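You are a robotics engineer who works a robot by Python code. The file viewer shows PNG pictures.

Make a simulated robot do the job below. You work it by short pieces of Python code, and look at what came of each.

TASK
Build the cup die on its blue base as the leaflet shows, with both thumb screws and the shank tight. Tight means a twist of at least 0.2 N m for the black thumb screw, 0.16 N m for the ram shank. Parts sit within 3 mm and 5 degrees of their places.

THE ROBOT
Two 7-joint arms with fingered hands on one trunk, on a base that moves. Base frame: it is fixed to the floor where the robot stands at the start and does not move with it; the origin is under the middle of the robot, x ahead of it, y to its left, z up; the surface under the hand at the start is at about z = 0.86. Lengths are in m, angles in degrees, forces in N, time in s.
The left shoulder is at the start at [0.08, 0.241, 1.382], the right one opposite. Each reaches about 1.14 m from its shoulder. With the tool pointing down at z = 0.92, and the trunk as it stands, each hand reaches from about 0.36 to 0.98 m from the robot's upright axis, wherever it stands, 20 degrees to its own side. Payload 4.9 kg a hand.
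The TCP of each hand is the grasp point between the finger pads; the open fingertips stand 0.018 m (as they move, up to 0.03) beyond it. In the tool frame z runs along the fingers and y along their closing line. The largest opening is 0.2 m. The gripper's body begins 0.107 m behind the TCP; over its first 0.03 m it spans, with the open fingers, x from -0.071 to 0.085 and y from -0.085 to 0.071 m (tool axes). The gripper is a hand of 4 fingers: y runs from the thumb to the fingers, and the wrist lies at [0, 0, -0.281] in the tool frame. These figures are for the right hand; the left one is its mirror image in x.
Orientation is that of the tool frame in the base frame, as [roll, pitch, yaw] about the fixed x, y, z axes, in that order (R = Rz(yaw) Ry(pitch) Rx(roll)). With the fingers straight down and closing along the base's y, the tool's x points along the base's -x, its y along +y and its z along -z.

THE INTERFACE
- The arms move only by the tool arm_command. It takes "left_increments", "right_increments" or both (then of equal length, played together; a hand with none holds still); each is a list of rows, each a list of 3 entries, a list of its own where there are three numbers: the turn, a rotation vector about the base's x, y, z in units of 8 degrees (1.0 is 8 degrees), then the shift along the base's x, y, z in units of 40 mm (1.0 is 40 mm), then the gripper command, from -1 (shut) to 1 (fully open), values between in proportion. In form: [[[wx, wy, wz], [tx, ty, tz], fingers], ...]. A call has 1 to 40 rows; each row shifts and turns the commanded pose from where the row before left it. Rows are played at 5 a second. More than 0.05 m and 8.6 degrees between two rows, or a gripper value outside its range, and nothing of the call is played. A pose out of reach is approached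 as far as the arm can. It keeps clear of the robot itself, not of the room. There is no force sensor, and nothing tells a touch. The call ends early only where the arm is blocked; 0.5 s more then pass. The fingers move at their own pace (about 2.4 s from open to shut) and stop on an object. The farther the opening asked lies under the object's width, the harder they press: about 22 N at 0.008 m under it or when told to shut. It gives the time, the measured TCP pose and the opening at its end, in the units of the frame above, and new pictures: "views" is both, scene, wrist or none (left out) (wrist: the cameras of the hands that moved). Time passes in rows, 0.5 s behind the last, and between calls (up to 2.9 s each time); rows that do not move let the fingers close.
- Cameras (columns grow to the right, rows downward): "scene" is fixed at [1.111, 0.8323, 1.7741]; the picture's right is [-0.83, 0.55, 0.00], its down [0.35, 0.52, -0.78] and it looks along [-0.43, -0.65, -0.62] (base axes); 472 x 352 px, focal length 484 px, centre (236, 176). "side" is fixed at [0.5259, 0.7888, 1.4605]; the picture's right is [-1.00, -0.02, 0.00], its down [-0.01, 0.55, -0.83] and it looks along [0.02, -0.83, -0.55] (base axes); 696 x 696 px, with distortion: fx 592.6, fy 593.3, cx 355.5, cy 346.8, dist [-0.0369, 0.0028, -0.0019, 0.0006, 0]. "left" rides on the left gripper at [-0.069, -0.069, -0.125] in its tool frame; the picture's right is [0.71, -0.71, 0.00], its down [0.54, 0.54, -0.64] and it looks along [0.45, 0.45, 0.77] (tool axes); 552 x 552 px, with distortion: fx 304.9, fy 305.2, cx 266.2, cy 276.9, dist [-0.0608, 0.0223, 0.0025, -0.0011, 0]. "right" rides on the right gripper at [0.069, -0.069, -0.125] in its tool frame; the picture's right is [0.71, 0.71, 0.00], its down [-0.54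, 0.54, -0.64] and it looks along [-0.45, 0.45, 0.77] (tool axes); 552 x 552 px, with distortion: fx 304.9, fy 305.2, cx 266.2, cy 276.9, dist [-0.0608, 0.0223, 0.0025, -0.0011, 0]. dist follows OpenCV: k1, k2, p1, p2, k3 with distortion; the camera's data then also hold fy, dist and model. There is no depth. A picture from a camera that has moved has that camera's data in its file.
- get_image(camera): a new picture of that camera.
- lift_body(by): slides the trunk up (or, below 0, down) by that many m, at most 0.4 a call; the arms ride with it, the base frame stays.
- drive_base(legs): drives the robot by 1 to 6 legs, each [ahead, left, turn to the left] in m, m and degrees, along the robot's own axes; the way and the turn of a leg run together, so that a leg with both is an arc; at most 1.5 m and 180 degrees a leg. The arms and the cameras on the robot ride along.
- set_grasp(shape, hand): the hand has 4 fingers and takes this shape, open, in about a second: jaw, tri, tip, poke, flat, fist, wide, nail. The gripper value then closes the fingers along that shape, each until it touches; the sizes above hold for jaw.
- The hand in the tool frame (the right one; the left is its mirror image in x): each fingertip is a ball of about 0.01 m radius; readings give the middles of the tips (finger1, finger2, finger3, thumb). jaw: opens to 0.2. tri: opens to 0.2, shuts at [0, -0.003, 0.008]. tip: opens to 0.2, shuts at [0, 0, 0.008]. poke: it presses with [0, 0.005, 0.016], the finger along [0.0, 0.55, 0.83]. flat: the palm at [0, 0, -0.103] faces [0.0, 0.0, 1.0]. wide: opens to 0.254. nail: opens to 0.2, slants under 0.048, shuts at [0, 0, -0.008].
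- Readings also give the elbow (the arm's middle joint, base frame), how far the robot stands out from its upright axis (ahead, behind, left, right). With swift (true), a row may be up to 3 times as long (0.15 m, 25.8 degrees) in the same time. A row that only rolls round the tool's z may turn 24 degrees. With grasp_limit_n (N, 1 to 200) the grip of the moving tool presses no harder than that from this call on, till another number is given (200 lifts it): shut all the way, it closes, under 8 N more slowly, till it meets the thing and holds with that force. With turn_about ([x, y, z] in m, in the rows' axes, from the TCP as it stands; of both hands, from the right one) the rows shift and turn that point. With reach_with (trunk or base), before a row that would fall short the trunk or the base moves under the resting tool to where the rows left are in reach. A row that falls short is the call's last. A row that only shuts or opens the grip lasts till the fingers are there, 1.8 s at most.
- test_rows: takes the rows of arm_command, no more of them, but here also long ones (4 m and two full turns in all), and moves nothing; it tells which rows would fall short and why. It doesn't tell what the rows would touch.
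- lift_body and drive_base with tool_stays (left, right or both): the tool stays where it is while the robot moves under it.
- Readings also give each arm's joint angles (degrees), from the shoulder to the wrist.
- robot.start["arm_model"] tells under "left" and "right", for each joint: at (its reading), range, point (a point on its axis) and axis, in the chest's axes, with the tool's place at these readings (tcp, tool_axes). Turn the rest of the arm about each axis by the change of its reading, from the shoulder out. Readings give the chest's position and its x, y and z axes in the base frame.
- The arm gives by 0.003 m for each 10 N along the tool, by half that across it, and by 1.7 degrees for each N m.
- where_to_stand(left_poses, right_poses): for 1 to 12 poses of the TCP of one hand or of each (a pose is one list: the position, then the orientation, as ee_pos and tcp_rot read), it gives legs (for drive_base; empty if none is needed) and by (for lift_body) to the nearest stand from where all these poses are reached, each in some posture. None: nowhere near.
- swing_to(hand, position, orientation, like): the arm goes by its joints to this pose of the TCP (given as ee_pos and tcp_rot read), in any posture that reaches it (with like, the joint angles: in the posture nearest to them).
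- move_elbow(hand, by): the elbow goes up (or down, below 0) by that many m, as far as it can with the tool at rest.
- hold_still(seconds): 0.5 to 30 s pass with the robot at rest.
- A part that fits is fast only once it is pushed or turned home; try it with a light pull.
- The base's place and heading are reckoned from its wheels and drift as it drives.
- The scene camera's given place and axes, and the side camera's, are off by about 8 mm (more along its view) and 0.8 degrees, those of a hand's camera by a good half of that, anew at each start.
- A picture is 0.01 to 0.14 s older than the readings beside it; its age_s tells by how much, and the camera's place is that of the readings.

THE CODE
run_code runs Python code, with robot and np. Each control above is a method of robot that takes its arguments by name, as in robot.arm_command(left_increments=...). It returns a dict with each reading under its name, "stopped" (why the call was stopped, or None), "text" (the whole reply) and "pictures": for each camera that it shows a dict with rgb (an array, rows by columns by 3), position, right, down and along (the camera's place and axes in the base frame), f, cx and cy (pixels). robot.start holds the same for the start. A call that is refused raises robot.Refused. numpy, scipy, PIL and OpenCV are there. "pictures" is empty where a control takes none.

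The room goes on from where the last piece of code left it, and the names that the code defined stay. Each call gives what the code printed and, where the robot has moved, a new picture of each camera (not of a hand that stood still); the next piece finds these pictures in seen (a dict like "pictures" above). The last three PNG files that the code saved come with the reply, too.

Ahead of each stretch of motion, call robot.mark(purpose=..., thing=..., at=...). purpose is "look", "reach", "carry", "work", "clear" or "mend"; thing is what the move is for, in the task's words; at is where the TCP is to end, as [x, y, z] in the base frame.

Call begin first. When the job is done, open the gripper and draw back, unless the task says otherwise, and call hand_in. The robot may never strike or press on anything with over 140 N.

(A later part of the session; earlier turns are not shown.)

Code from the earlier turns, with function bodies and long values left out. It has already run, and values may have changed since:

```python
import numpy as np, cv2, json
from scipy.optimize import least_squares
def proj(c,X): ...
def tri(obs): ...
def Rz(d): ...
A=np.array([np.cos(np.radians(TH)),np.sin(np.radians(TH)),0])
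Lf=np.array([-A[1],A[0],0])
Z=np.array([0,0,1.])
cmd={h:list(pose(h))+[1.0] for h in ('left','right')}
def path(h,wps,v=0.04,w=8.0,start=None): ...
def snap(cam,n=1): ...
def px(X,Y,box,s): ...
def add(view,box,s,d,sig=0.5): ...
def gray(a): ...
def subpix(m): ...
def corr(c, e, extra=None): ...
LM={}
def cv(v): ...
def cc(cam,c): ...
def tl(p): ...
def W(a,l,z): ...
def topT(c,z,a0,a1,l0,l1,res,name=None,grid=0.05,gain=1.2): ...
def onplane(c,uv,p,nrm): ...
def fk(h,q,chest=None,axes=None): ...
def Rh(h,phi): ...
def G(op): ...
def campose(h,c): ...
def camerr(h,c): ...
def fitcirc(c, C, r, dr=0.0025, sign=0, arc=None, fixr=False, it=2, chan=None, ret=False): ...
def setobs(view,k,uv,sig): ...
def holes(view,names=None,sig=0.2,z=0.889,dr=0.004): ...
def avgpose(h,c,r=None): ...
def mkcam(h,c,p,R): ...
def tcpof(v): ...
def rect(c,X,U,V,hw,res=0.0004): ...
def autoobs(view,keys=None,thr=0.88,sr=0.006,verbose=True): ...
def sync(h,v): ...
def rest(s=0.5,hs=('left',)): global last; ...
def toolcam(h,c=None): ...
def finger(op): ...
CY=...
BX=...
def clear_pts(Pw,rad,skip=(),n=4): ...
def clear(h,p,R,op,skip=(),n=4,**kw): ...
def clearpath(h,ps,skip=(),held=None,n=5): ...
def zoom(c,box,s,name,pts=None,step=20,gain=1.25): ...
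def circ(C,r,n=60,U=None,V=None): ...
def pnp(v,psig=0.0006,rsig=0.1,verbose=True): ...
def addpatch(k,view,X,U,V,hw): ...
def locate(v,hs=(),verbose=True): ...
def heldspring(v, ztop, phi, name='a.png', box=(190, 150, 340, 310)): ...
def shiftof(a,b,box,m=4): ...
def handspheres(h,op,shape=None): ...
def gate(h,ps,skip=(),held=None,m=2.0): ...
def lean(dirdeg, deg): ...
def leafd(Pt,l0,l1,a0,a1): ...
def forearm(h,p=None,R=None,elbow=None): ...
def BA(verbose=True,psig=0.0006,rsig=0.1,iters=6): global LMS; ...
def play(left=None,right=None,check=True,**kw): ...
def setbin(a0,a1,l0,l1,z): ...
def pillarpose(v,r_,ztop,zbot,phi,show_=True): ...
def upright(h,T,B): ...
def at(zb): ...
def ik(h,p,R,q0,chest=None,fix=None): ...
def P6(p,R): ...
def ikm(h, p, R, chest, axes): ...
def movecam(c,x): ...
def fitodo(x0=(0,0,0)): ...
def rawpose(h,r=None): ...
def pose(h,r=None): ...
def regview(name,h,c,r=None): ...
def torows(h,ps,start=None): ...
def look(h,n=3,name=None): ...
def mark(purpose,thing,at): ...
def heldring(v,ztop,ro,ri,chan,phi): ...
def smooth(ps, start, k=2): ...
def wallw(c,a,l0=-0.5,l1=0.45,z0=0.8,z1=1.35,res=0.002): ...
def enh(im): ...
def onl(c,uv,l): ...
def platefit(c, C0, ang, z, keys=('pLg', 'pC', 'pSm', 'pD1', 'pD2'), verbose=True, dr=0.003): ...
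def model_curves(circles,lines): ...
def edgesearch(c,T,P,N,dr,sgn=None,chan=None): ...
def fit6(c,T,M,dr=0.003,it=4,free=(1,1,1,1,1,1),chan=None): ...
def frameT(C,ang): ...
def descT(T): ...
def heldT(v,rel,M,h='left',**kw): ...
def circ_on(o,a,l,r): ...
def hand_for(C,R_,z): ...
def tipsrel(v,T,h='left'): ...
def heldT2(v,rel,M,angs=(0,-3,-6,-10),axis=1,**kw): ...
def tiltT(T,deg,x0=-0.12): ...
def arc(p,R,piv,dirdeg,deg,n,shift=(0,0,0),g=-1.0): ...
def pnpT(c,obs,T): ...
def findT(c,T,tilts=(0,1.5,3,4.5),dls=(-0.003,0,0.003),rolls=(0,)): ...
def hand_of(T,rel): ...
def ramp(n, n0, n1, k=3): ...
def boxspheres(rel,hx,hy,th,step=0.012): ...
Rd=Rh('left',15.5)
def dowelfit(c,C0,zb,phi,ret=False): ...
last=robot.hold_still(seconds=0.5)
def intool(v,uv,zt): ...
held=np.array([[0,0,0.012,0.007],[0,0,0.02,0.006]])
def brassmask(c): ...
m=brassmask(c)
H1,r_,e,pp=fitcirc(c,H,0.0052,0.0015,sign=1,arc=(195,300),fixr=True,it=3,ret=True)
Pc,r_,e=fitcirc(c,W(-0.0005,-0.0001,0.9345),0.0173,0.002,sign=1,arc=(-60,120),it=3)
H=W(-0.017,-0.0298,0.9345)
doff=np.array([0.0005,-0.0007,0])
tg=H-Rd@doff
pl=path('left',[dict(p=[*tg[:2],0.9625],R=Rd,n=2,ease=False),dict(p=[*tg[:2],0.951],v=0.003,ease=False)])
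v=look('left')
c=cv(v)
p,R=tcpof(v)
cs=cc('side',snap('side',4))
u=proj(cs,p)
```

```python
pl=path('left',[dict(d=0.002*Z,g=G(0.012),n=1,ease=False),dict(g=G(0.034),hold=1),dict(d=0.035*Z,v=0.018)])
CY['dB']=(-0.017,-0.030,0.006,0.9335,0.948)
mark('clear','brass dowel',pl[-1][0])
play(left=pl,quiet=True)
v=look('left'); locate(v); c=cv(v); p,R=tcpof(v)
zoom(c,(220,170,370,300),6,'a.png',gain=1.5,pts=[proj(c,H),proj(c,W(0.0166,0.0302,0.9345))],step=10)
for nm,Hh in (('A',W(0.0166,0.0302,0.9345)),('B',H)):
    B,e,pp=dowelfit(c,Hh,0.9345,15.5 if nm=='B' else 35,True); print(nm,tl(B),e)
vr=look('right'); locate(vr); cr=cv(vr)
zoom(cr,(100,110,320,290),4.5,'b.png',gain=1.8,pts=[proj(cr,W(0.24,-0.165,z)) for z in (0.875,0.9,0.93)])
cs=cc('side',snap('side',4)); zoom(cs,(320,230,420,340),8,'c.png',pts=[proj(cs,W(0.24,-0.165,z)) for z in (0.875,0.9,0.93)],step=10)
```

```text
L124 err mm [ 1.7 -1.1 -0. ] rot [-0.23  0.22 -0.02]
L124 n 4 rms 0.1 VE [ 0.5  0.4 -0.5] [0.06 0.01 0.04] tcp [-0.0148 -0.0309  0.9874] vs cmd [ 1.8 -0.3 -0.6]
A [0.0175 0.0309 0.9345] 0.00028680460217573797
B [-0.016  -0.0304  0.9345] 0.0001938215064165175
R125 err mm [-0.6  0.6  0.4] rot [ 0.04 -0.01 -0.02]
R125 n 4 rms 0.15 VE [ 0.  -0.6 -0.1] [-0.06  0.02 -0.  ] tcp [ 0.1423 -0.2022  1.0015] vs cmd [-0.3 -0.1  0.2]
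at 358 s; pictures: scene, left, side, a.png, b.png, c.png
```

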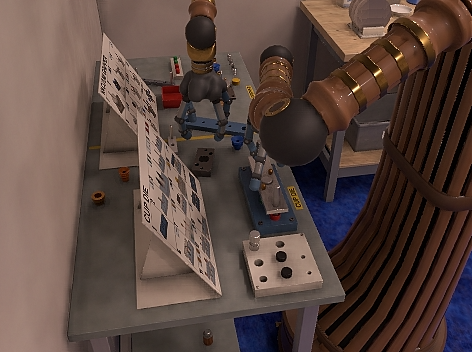

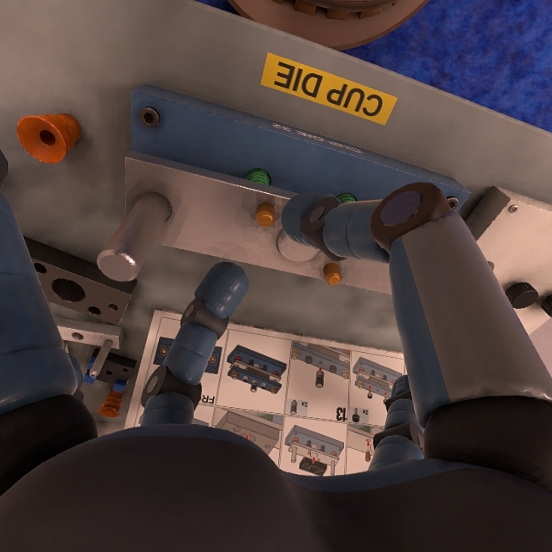

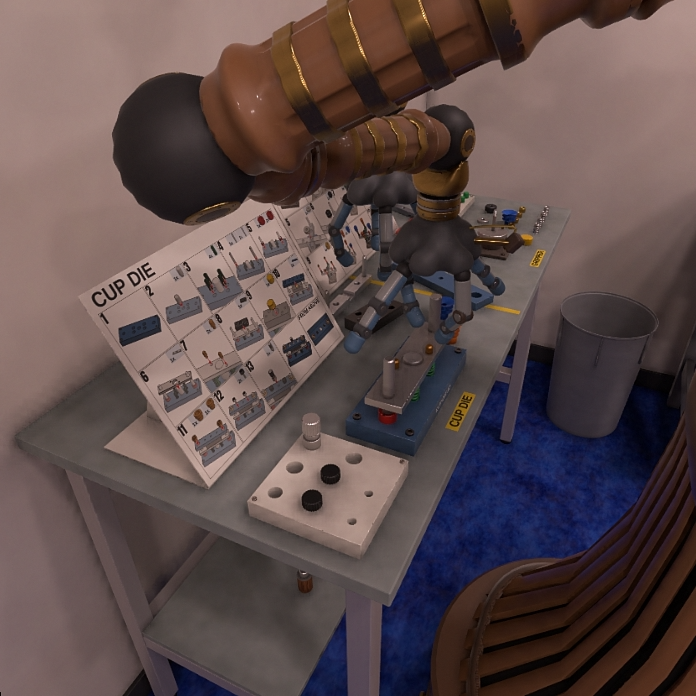

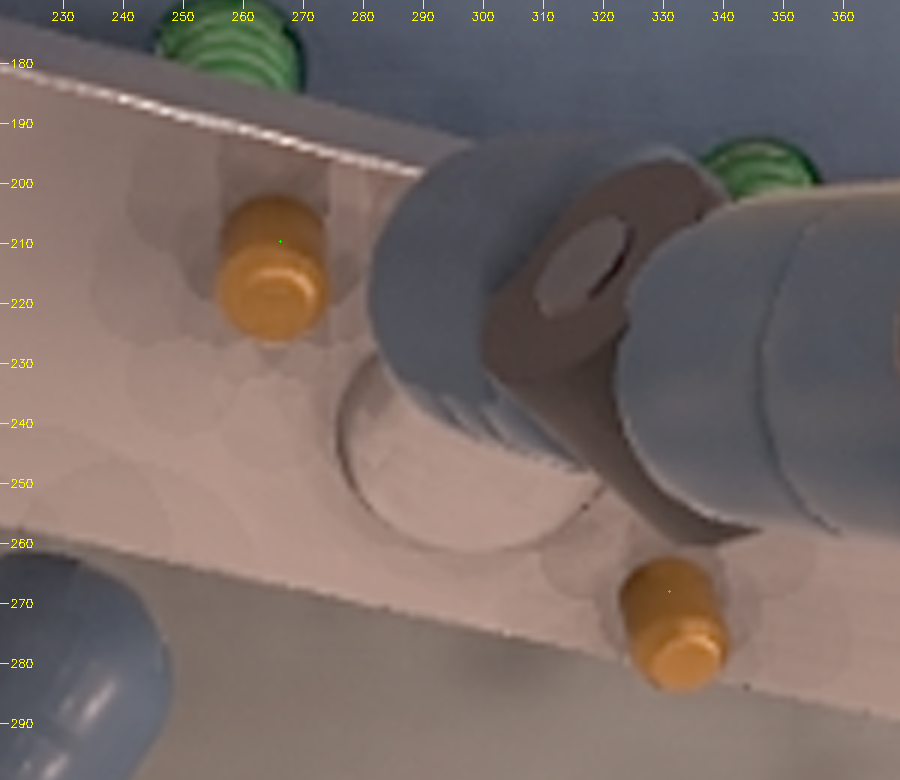

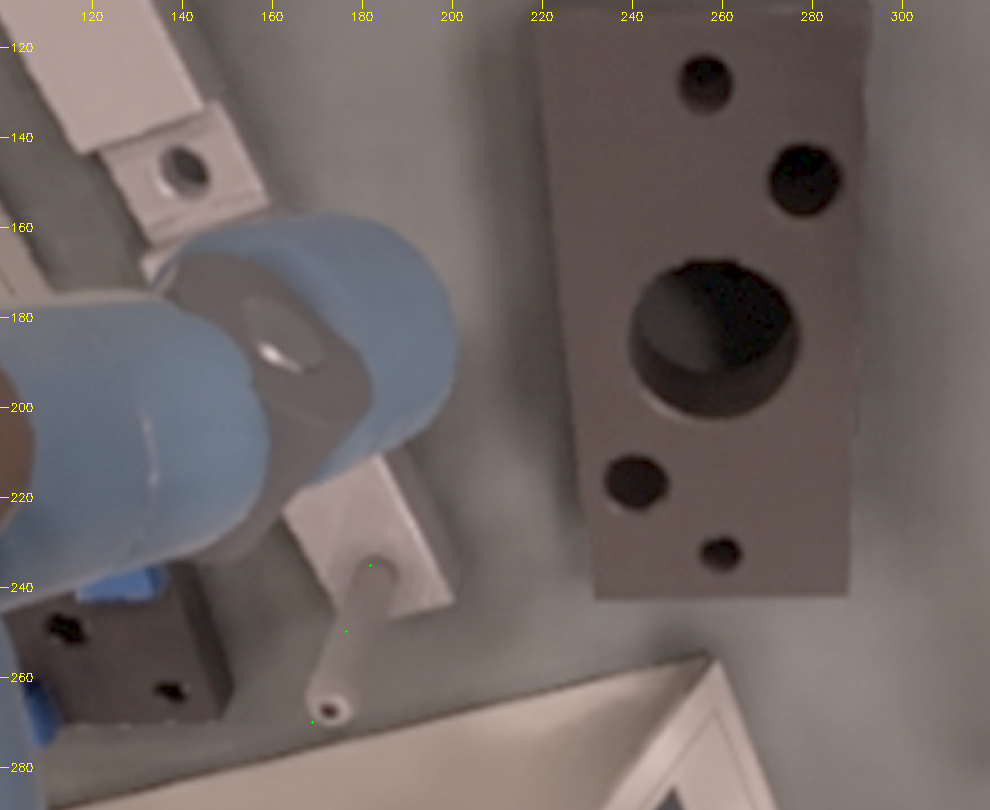

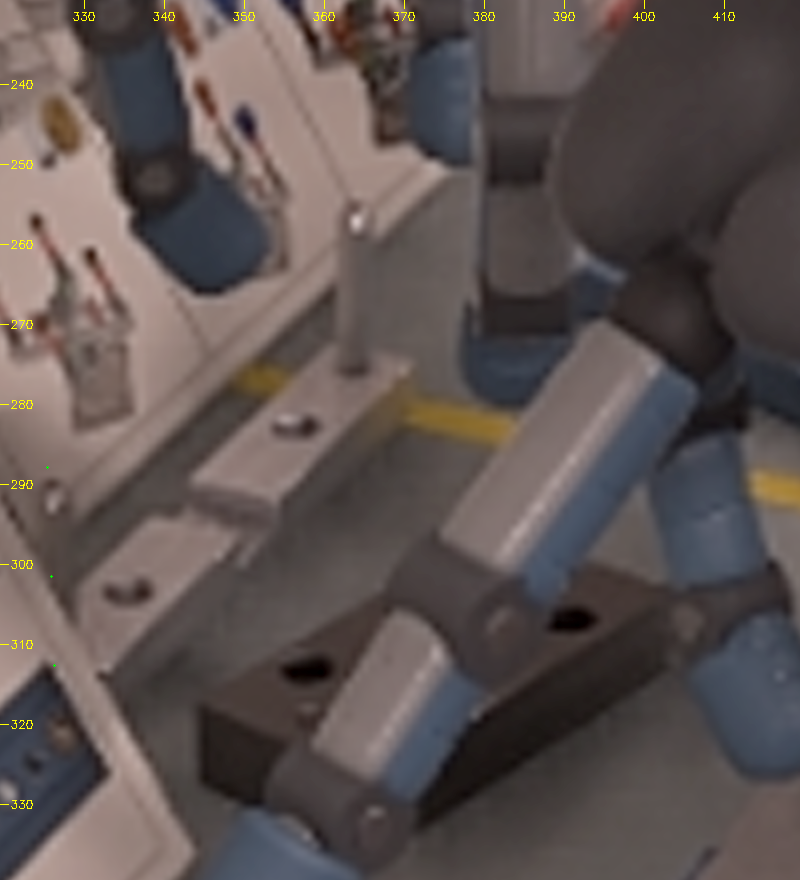

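```python
P_=tri([(cr,(172.7,267.4)),(cs,(326.3,290.3))]) if False else None
def tri2(c1,u1,c2,u2):
    s=least_squares(lambda X:np.r_[proj(c1,X)-u1,proj(c2,X)-u2],W(0.24,-0.165,0.92)); return s.x,np.abs(s.fun).max()
X,e=tri2(cr,(172.7,267.4),cs,(326.3,290.3)); print(tl(X),e)
CY['pin1']=(tl(X)[0],tl(X)[1],0.0045,0.86,X[2]+0.001); BX['pinbar']=(0.238,-0.25,0.014,0.1,0,0.86,0.879)
MD=model_curves([(0,0,0.0163),(0.03,-0.017,0.0065),(-0.03,0.017,0.0065),(0.047,0,0.0046),(-0.047,0,0.0046)],[((-0.058,0.028),(0.058,0.028),(0,1)),((-0.058,-0.028),(0.058,-0.028),(0,-1)),((0.06,-0.026),(0.06,0.026),(1,0))])
MD0=(MD[0],MD[1],np.ones(len(MD[0])))
Td,e,pp=fit6(cr,frameT(LM['dC'],74.5),MD0,free=(1,1,1,0,0,1)); print(descT(Td),e)
zoom(cr,(200,90,320,260),6,'a.png',gain=2,pts=list(pp))
BX['die']=(*tl(Td[0])[:2],0.028,0.06,np.degrees(np.arctan2(Td[1][:,0]@Lf,Td[1][:,0]@A))-90,0.8613,0.8855)
for sh,sk,z in ((0,0,0.882),(0.006,0,0.882),(0.006,0,0.884),(0.004,2,0.883),(0,5,0.882),(0.009,0,0.883)):
    q_=Td[0]+sh*Td[1][:,0]; q_[2]=z; print(sh,sk,z,clear('right',q_,Rh('right',74.9+sk),0.098,n=4))
```

```text
[ 0.2379 -0.164   0.9258] 0.008318954081801166
centre [ 0.1506 -0.1973  0.8834] ang 74.89  slope along 0.00 across 0.00 0.24711877140859423
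0 0 0.882 [(-1.2, 'pin1'), (3.0, 'table'), (3.2, 'die'), (7.8, 'pinbar')]
0.006 0 0.882 [(1.9, 'pin1'), (3.0, 'table'), (3.2, 'die'), (6.4, 'pinbar')]
0.006 0 0.884 [(2.2, 'pin1'), (3.2, 'die'), (5.0, 'table'), (7.2, 'pinbar')]
0.004 2 0.883 [(1.7, 'die'), (3.9, 'pin1'), (4.0, 'table'), (8.3, 'pinbar')]
0 5 0.882 [(-0.6, 'die'), (3.0, 'table'), (5.9, 'pin1'), (10.6, 'pinbar')]
0.009 0 0.883 [(3.2, 'die'), (3.9, 'pin1'), (4.0, 'table'), (6.0, 'pinbar')]
at 358 s; pictures: a.png
```

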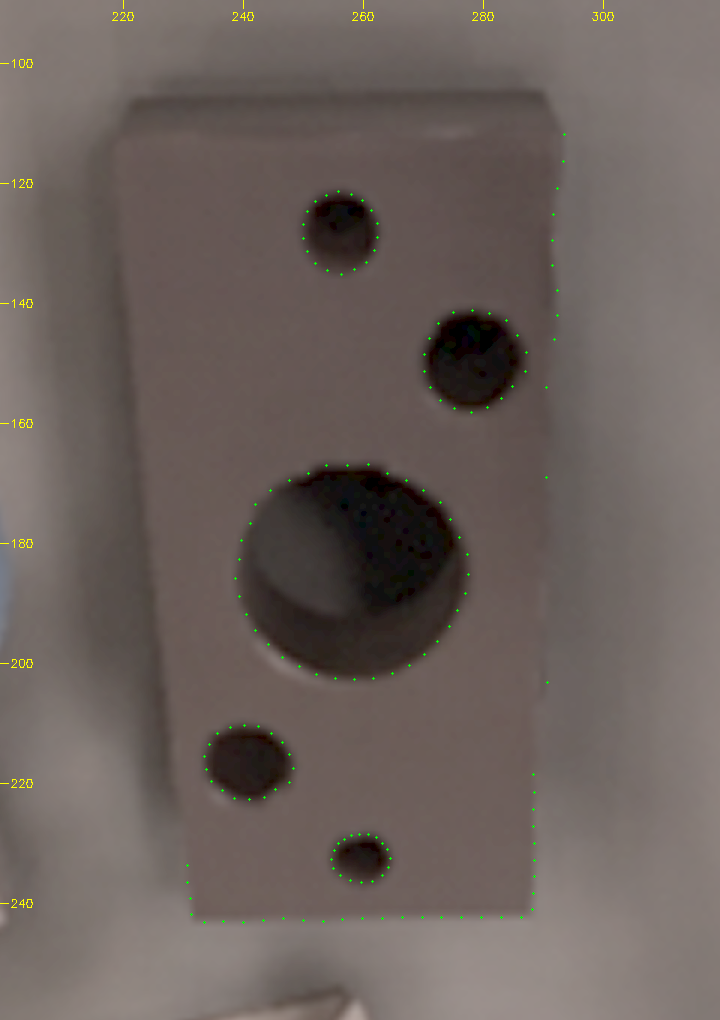

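```python
P,N,ID=MD; Tz=frameT([*Td[0][:2],0.8856],74.89); Tz,e,_=fit6(cr,Tz,(P[ID<5],N[ID<5],np.ones((ID<5).sum())),free=(1,1,0,0,0,1)); print(descT(Tz),e)
uv,sg,w,off=edgesearch(cr,Tz,P,N,0.003)
print([(i,round(float(np.median(off[ID==i]))*1000,2),float(np.median(sg[ID==i]))) for i in range(ID.max()+1)])
sync('left',v); sync('right',vr)
pl=path('left',[dict(p=W(-0.012,-0.01,1.032),R=Rd,v=0.035),dict(p=W(0.0,0.13,1.036),R=Rh('left',55),v=0.04),dict(p=W(0.03,0.29,1.0),R=Rh('left',110),g=G(0.1),v=0.04)])
pl=smooth(pl,cmd['left'][0],1); gate('left',pl,m=3)
Cg=Tz[0]+0.004*Tz[1][:,0]; Rg=Rh('right',74.9+4)
pr=path('right',[dict(hold=3),dict(p=[*Cg[:2],0.912],R=Rg,g=G(0.104),v=0.025)])
gate('right',pr,m=2); print(clear('right',np.array([*Cg[:2],0.8825]),Rg,0.104))
mark('reach','die block',pr[-1][0])
play(left=pl,right=pr,quiet=True)
vr=look('right'); cr=cv(vr); print(last['left_joint angles'],last['right_joint angles'])
Td,e,pp=fit6(cr,Tz,(P[ID<5],N[ID<5],np.ones((ID<5).sum())),free=(1,1,1,0,0,1)); print(descT(Td),e); tipsrel(vr,Td,'right')
zoom(cr,(60,80,400,360),3,'a.png',gain=2,pts=list(pp))
```

```text
centre [ 0.1502 -0.198   0.8856] ang 74.96  slope along 0.00 across 0.00 0.2243377840232345
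[(0, -0.1, 1.0), (1, 0.0, 1.0), (2, 0.1, 1.0), (3, -0.05, 1.0), (4, 0.15, 1.0), (5, -0.55, 1.0), (6, 0.05, -1.0), (7, -1.2, 1.0)]
clear [(23.6, 'pL'), (31.5, 'dB'), (34.8, 'pR'), (41.0, 'strip'), (42.1, 'punch')]
clear [(11.7, 'pin1'), (11.8, 'die'), (17.9, 'leaf1'), (22.3, 'pinbar'), (33.0, 'table')]
[(2.0, 'die'), (3.5, 'table'), (6.3, 'pin1'), (7.5, 'pinbar')]
R126 err mm [ 1.1  4.4 -0.5] rot [ 0.16  0.12 -0.09]
[74.7, 66.1, -118.9, 130.4, 53.2, -86.0, 125.3] [46.6, 79.5, -129.5, 108.9, 63.8, -57.7, -47.2]
centre [ 0.151  -0.1961  0.8849] ang 75.18  slope along 0.00 across 0.00 0.23812948495128083
tips in part frame [[-39.0, 40.6, 18.6], [47.5, 46.9, 19.3], [52.7, -39.7, 17.8], [-33.6, -45.3, 18.2]]
at 363 s; pictures: scene, right, left, side, a.png
```

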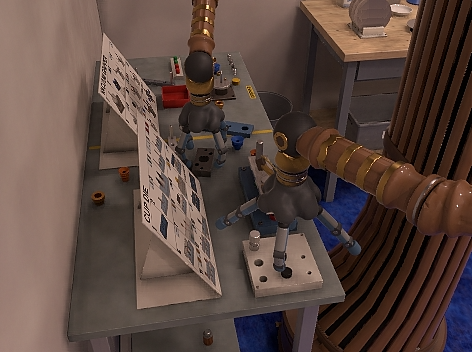

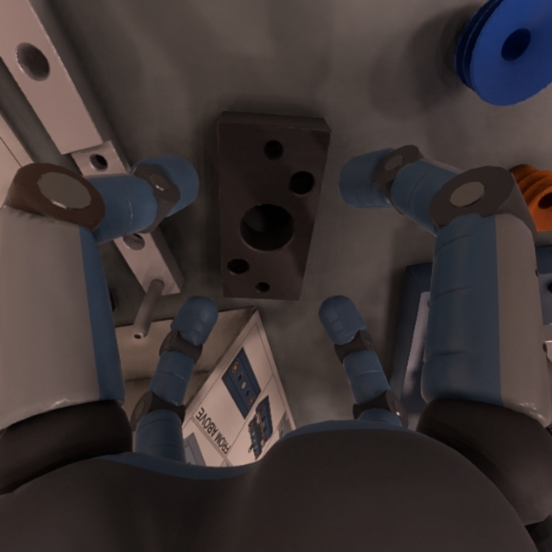

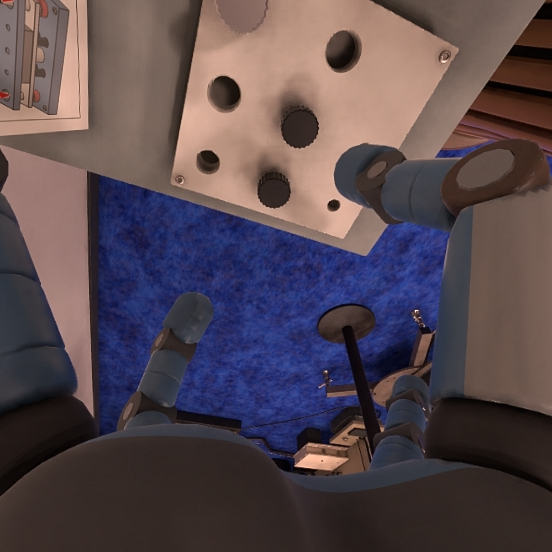

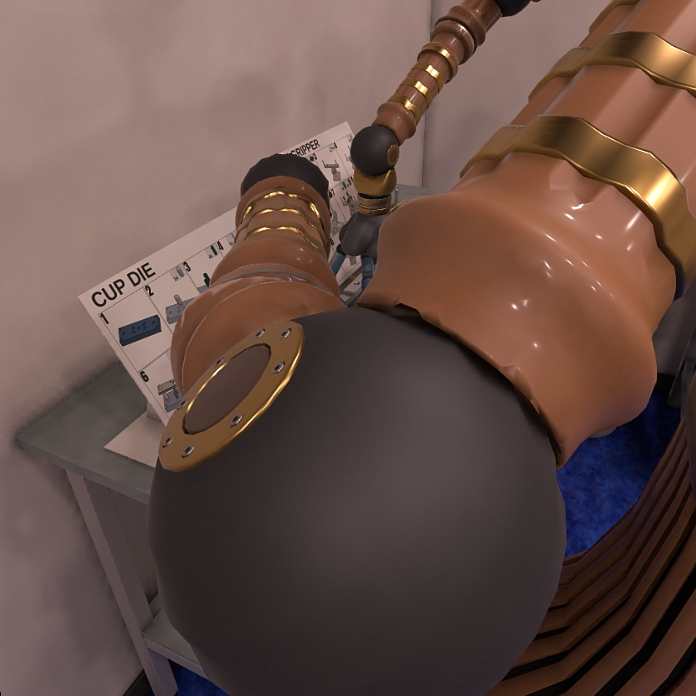

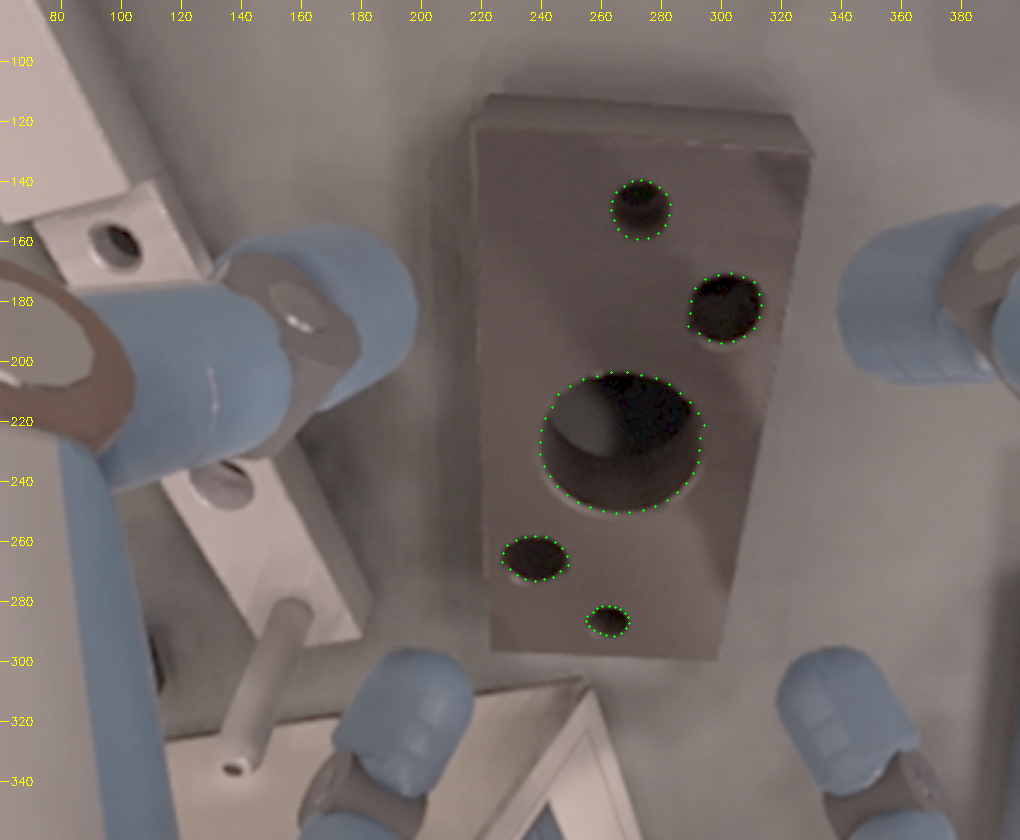

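```python
import inspect
print(last['text'][:1800])
print(cmd)
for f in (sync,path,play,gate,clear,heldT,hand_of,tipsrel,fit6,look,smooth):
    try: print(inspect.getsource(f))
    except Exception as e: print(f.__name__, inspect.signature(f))
print(descT(Td)); print(tipsrel(vr,Td,'right'))
print(CY); print(BX)
```

```text
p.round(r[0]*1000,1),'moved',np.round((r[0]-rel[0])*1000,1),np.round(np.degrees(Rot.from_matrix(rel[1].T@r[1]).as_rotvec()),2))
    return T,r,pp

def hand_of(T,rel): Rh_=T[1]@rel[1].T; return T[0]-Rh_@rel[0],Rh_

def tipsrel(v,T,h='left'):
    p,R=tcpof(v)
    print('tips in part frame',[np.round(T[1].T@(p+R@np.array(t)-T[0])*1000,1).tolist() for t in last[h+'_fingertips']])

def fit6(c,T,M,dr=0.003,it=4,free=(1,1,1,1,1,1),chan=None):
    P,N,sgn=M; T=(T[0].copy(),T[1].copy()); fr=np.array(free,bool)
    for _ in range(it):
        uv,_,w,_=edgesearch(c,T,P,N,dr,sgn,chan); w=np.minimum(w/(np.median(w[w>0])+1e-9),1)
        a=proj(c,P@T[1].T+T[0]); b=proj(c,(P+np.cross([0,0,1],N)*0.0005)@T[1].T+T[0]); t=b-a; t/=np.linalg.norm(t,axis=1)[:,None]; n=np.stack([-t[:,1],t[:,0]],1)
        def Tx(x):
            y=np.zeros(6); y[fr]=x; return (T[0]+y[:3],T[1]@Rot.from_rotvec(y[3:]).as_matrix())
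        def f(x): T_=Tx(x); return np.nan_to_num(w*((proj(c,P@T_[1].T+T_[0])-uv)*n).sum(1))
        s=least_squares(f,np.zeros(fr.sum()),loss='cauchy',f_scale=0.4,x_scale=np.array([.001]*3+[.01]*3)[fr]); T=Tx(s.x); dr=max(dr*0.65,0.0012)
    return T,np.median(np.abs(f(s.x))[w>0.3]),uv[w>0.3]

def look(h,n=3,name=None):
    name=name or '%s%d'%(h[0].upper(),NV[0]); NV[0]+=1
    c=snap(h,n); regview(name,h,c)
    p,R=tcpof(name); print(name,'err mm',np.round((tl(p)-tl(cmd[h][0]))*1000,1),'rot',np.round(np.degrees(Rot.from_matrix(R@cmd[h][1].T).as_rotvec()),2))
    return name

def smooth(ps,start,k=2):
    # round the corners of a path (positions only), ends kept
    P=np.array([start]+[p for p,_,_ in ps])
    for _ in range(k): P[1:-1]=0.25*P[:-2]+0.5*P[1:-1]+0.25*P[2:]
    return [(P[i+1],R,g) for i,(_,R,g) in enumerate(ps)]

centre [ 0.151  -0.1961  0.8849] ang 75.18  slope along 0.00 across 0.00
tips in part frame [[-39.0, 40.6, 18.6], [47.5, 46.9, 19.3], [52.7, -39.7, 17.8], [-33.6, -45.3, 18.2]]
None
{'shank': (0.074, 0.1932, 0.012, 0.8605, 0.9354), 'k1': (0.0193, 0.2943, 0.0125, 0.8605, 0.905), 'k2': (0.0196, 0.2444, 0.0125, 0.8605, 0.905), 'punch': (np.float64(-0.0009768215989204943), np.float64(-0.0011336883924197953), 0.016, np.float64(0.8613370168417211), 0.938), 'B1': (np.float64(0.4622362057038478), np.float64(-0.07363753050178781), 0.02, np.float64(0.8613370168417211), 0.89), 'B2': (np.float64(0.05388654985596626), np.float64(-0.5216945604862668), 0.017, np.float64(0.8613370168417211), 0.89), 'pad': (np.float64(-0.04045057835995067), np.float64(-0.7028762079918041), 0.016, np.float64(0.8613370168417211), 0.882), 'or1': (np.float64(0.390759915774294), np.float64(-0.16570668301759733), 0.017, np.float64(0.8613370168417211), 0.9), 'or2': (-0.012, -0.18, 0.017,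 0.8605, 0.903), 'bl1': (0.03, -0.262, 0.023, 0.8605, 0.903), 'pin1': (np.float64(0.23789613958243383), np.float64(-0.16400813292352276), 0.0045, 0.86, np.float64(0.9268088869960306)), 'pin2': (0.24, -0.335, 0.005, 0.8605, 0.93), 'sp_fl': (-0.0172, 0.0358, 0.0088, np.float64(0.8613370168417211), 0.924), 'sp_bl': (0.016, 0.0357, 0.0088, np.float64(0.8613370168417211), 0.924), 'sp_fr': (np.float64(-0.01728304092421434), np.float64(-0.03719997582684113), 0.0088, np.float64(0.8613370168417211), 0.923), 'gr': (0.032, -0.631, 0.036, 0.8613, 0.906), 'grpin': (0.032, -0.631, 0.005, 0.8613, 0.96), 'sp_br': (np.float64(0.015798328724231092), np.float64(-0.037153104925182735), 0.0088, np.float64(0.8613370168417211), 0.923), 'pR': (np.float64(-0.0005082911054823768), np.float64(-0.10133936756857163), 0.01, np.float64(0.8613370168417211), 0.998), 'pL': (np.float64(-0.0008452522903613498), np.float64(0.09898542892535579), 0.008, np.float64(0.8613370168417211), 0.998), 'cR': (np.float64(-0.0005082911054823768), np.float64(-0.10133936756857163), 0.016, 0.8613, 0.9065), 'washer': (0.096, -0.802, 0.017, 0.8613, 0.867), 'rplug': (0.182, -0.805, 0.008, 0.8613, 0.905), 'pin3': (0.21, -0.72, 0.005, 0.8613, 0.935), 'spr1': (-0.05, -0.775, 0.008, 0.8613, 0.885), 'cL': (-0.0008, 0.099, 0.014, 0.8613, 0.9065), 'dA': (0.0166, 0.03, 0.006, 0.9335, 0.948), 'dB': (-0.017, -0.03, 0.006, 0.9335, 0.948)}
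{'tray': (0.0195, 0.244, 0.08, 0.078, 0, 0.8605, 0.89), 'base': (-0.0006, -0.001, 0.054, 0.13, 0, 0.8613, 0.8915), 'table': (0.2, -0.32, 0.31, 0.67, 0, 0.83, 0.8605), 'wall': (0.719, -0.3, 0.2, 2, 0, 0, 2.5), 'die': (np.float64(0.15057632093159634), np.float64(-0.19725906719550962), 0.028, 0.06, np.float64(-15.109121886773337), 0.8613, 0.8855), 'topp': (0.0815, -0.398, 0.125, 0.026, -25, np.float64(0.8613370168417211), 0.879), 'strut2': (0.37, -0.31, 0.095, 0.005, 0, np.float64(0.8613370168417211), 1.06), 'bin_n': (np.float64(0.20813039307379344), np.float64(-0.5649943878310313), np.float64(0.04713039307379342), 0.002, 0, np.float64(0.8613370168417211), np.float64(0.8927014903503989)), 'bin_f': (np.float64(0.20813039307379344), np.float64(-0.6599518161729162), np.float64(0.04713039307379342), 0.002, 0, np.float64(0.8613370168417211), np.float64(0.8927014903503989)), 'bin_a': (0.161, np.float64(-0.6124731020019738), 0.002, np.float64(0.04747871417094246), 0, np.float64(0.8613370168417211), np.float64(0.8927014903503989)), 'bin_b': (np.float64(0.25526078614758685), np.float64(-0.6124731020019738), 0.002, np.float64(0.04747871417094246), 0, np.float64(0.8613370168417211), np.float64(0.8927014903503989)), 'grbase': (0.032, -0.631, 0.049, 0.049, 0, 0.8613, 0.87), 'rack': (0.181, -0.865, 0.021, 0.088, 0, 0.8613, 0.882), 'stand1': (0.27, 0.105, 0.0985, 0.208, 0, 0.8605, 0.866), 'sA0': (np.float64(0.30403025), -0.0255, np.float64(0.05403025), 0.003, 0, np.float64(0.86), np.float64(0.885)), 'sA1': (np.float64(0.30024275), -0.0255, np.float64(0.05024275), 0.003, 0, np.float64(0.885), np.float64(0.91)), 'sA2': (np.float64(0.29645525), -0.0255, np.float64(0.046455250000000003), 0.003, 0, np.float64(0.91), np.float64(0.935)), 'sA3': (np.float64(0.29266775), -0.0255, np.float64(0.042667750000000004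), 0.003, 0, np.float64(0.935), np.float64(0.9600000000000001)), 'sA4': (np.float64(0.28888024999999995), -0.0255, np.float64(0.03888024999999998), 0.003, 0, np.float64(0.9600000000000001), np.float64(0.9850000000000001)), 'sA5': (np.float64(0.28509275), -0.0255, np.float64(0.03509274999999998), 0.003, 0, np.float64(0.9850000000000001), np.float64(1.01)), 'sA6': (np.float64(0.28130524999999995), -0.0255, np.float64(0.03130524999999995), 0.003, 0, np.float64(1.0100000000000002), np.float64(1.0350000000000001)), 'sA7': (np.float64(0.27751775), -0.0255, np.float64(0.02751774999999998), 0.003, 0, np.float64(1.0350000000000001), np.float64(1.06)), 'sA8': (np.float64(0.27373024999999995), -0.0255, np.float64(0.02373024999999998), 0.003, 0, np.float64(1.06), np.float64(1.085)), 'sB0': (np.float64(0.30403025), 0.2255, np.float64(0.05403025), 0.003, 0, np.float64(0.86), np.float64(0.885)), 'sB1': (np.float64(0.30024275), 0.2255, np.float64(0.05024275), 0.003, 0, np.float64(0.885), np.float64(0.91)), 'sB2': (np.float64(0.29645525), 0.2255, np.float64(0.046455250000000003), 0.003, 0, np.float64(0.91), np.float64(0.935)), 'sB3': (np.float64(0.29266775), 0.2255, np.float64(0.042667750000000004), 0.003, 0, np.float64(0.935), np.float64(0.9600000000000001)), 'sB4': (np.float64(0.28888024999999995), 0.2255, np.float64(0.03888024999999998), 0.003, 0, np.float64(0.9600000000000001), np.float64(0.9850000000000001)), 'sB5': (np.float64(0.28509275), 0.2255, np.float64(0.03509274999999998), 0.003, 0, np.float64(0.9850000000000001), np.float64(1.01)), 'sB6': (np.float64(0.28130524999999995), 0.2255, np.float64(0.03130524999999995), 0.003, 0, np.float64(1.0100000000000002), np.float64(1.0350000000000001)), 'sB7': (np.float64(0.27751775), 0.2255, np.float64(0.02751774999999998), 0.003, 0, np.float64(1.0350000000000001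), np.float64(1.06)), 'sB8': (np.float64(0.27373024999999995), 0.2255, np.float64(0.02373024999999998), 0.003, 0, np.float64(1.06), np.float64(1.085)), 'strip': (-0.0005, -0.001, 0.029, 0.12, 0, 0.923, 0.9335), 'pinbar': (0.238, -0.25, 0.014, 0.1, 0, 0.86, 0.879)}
at 363 s; pictures: none, as the robot has not moved
```

```python
from PIL import Image
Image.fromarray(cv(vr)['rgb'].astype(np.uint8)).resize((1104,1104),Image.LANCZOS).save('a.png')
Image.fromarray(snap('scene',3)['rgb'].astype(np.uint8)).resize((1180,880),Image.LANCZOS).save('b.png')
Image.fromarray(snap('side',3)['rgb'].astype(np.uint8)).save('c.png')
```

```text
at 363 s; pictures: a.png, b.png, c.png
```

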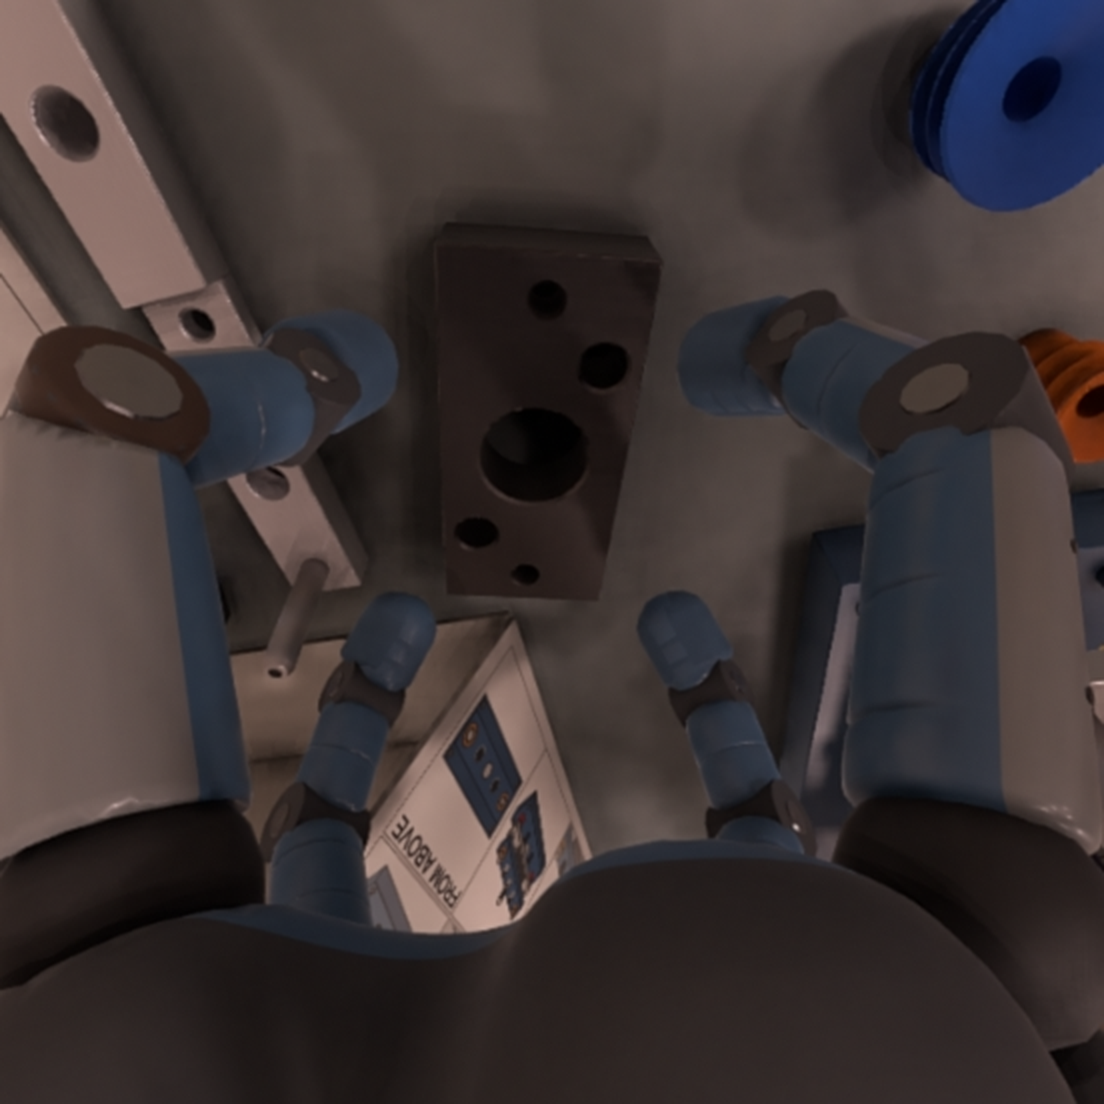

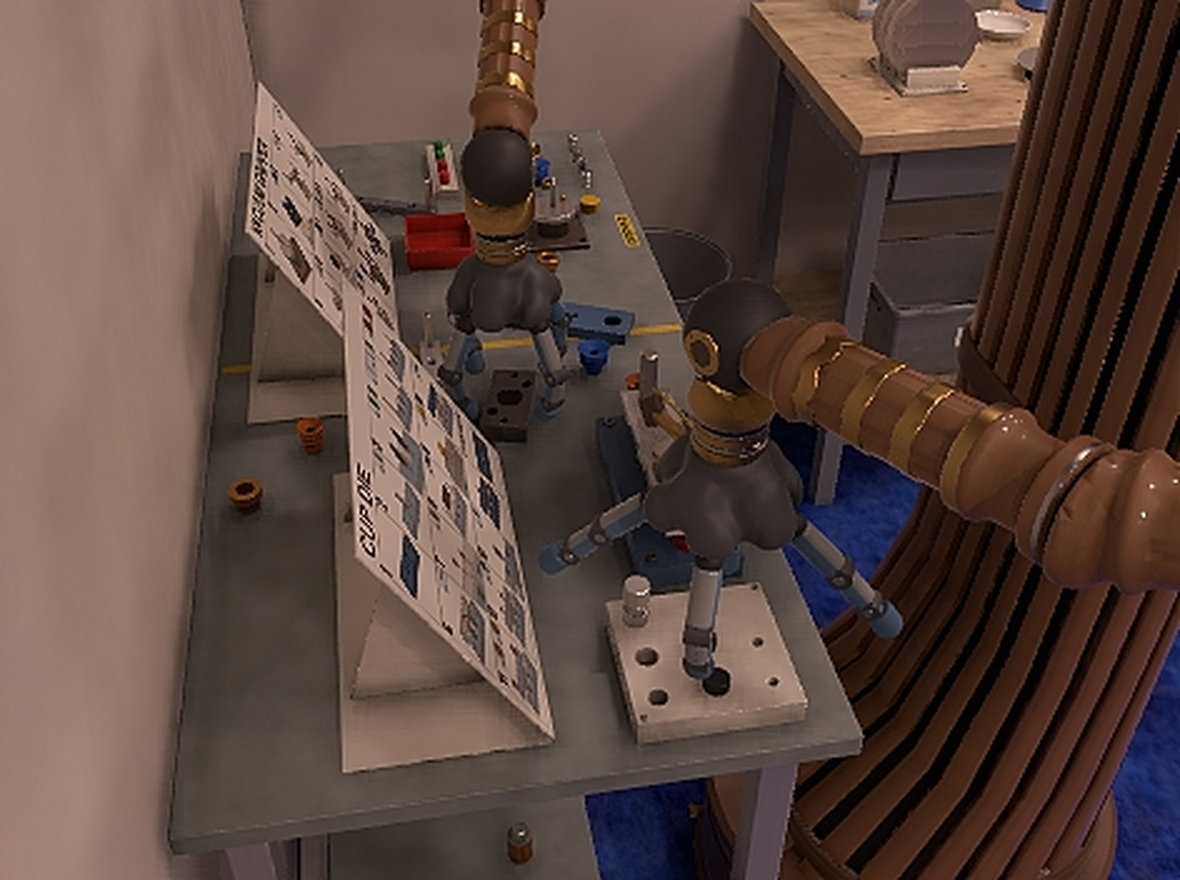

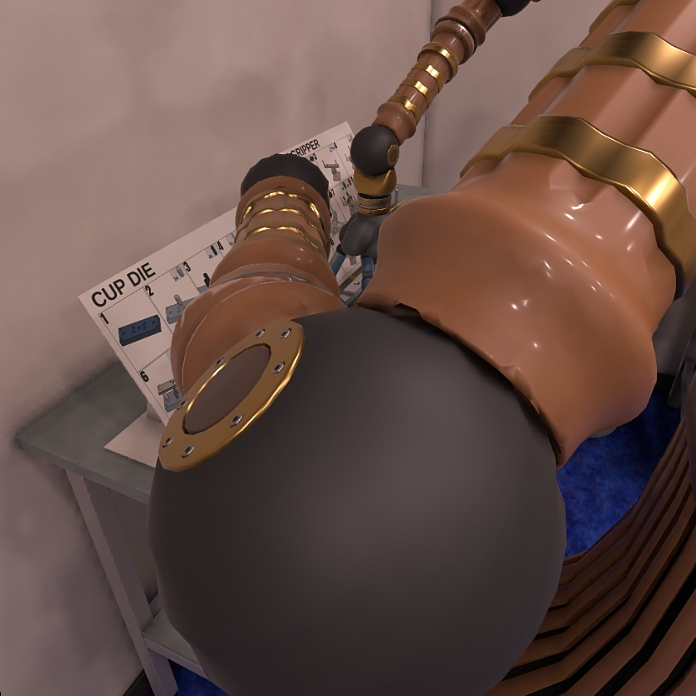

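```python
sync('right',vr)
for off in (0,0.002,0.004):
    p=Td[0]+off*Td[1][:,0]; p[2]=0.8825
    print(off,clear('right',p,Rg,0.103,skip=('table',),n=5))
print(np.round(tl(cmd['right'][0]),4))
```

```text
0 [(1.8, 'die'), (5.1, 'pin1'), (8.1, 'pinbar'), (20.7, 'leaf1'), (24.8, 'bl1')]
0.002 [(1.8, 'die'), (6.2, 'pin1'), (7.6, 'pinbar'), (19.0, 'leaf1'), (25.8, 'bl1')]
0.004 [(1.8, 'die'), (7.2, 'pinbar'), (7.3, 'pin1'), (17.3, 'leaf1'), (26.9, 'bl1')]
[ 0.1523 -0.1897  0.9115]
at 363 s; pictures: none, as the robot has not moved
```

```python
p=Td[0]+0.003*Td[1][:,0]; p[2]=0.8825
ps=path('right',[dict(p=np.r_[p[:2],0.903],R=Rg,v=0.012,n=2),dict(p=p,v=0.012)])
ps+=[(ps[-1][0],Rg,-1.0)]*2
gate('right',ps[:-2],skip=('table','die'))
mark('reach','die block',p)
r=play(right=ps,grasp_limit_n=200)
vr=look('right')
PD,ND,IDD=MD; MDh=(PD[IDD<5],ND[IDD<5],np.ones((IDD<5).sum()))
T1,e,pp=fit6(cv(vr),Td,MDh,free=(1,1,0,0,0,1)); print(descT(T1),e); tipsrel(vr,T1,'right')
zoom(cv(vr),(130,80,430,380),3,'a.png',pp)
```

```text
clear [(6.7, 'pin1'), (7.0, 'pinbar'), (13.8, 'leaf1'), (26.1, 'bl1'), (45.2, 'stand1')]
t 366.3 stopped None
right pos [ 0.5038 -0.2131  0.8833] err mm [-1.1 -1.8  0.8] rot err [-0.1 -0.1 -0.2] open 0.0771 q [46.6, 77.0, -131.1, 106.2, 61.2, -56.3, -47.4]
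R127 err mm [-0.8 -2.7  0.7] rot [-0.1  -0.26 -0.16]
centre [ 0.1501 -0.197   0.8849] ang 75.10  slope along 0.00 across 0.00 0.22899908285848863
tips in part frame [[-29.6, 33.3, -7.6], [26.8, 34.9, -8.7], [32.1, -35.1, -7.6], [-28.7, -35.1, -8.5]]
at 366 s; pictures: scene, right, side, a.png
```

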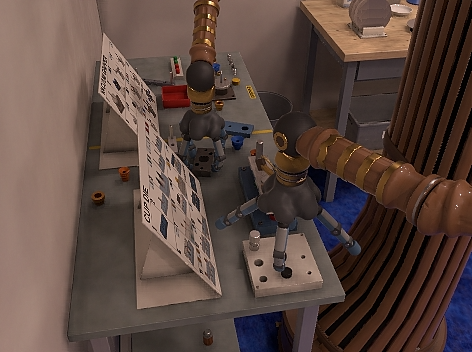

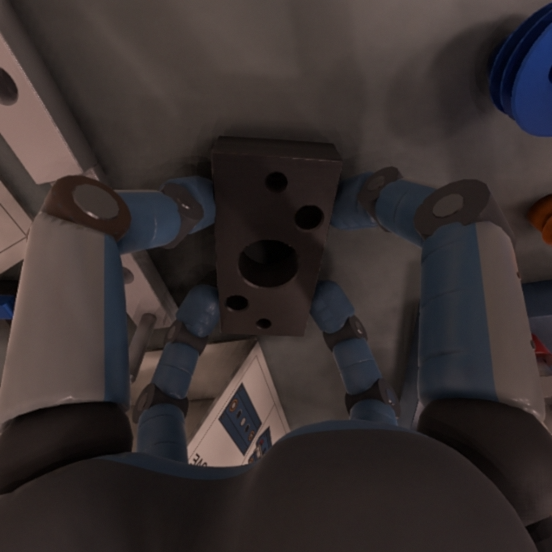

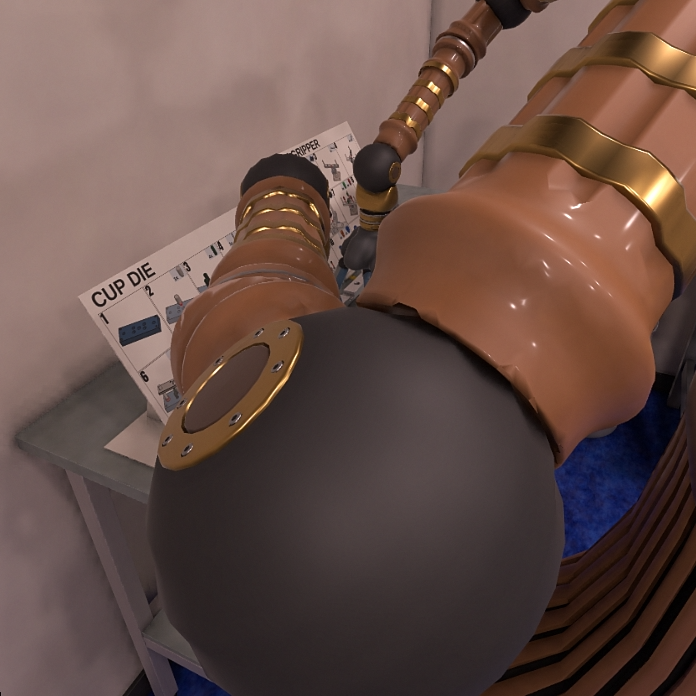

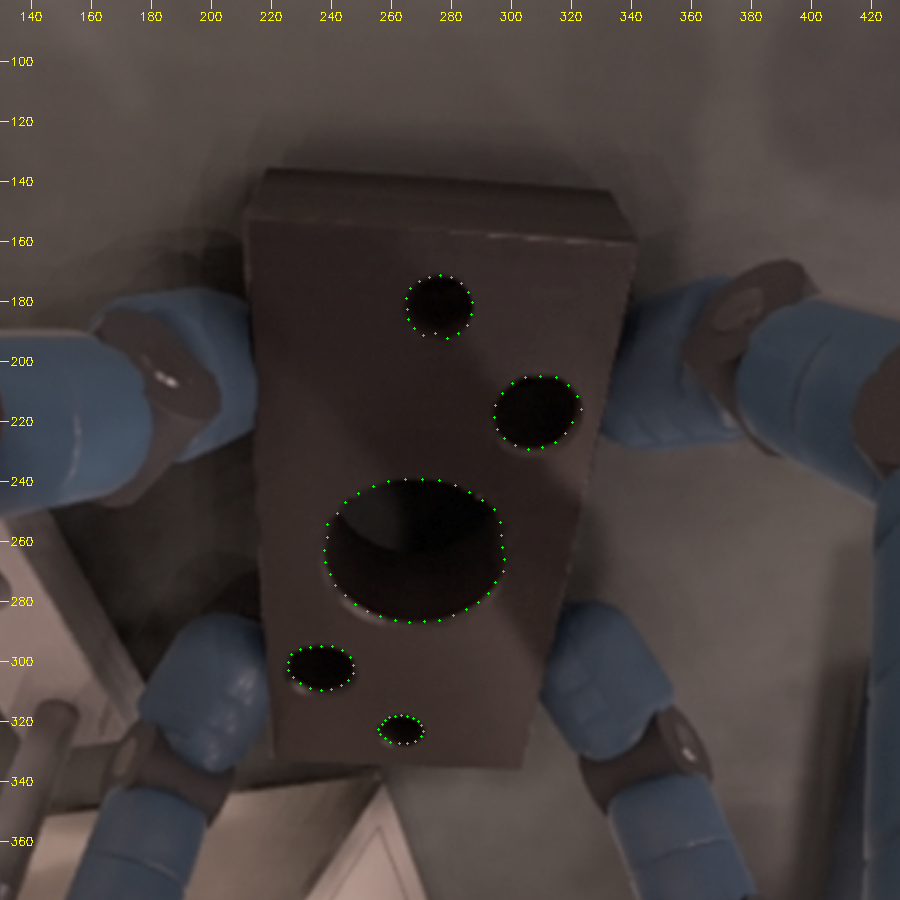

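```python
p,R=tcpof(vr); relD=(R.T@(T1[0]-p),R.T@T1[1])
sync('right',vr)
ps=path('right',[dict(d=[0,0,0.03],R=Rg,v=0.008)])
mark('carry','die block',W(0,0,0.956))
r=play(right=ps)
vr=look('right')
T1,relD,pp=heldT(vr,relD,MDh,h='right'); tipsrel(vr,T1,'right')
zoom(cv(vr),(130,80,430,380),3,'a.png',pp)
```

```text
t 368.2 stopped None
right pos [ 0.5048 -0.2137  0.9144] err mm [ 1.7 -0.3  1.2] rot err [-0.  -0.   0.3] open 0.0769 q [47.0, 80.3, -129.9, 109.6, 63.6, -57.3, -47.2]
R128 err mm [0.9 0.4 0.4] rot [-0.   -0.07  0.24]
centre [ 0.1504 -0.196   0.9146] ang 76.70  slope along 1.03 across 0.27 fit 0.28 in tool [ 1.5  0.4 -1. ] moved [0.2 0.8 0.7] [ 0.07 -1.07  1.21]
tips in part frame [[-30.6, 34.3, -7.0], [26.2, 33.5, -8.7], [33.1, -35.4, -6.0], [-30.0, -35.2, -7.2]]
at 368 s; pictures: scene, right, side, a.png
```

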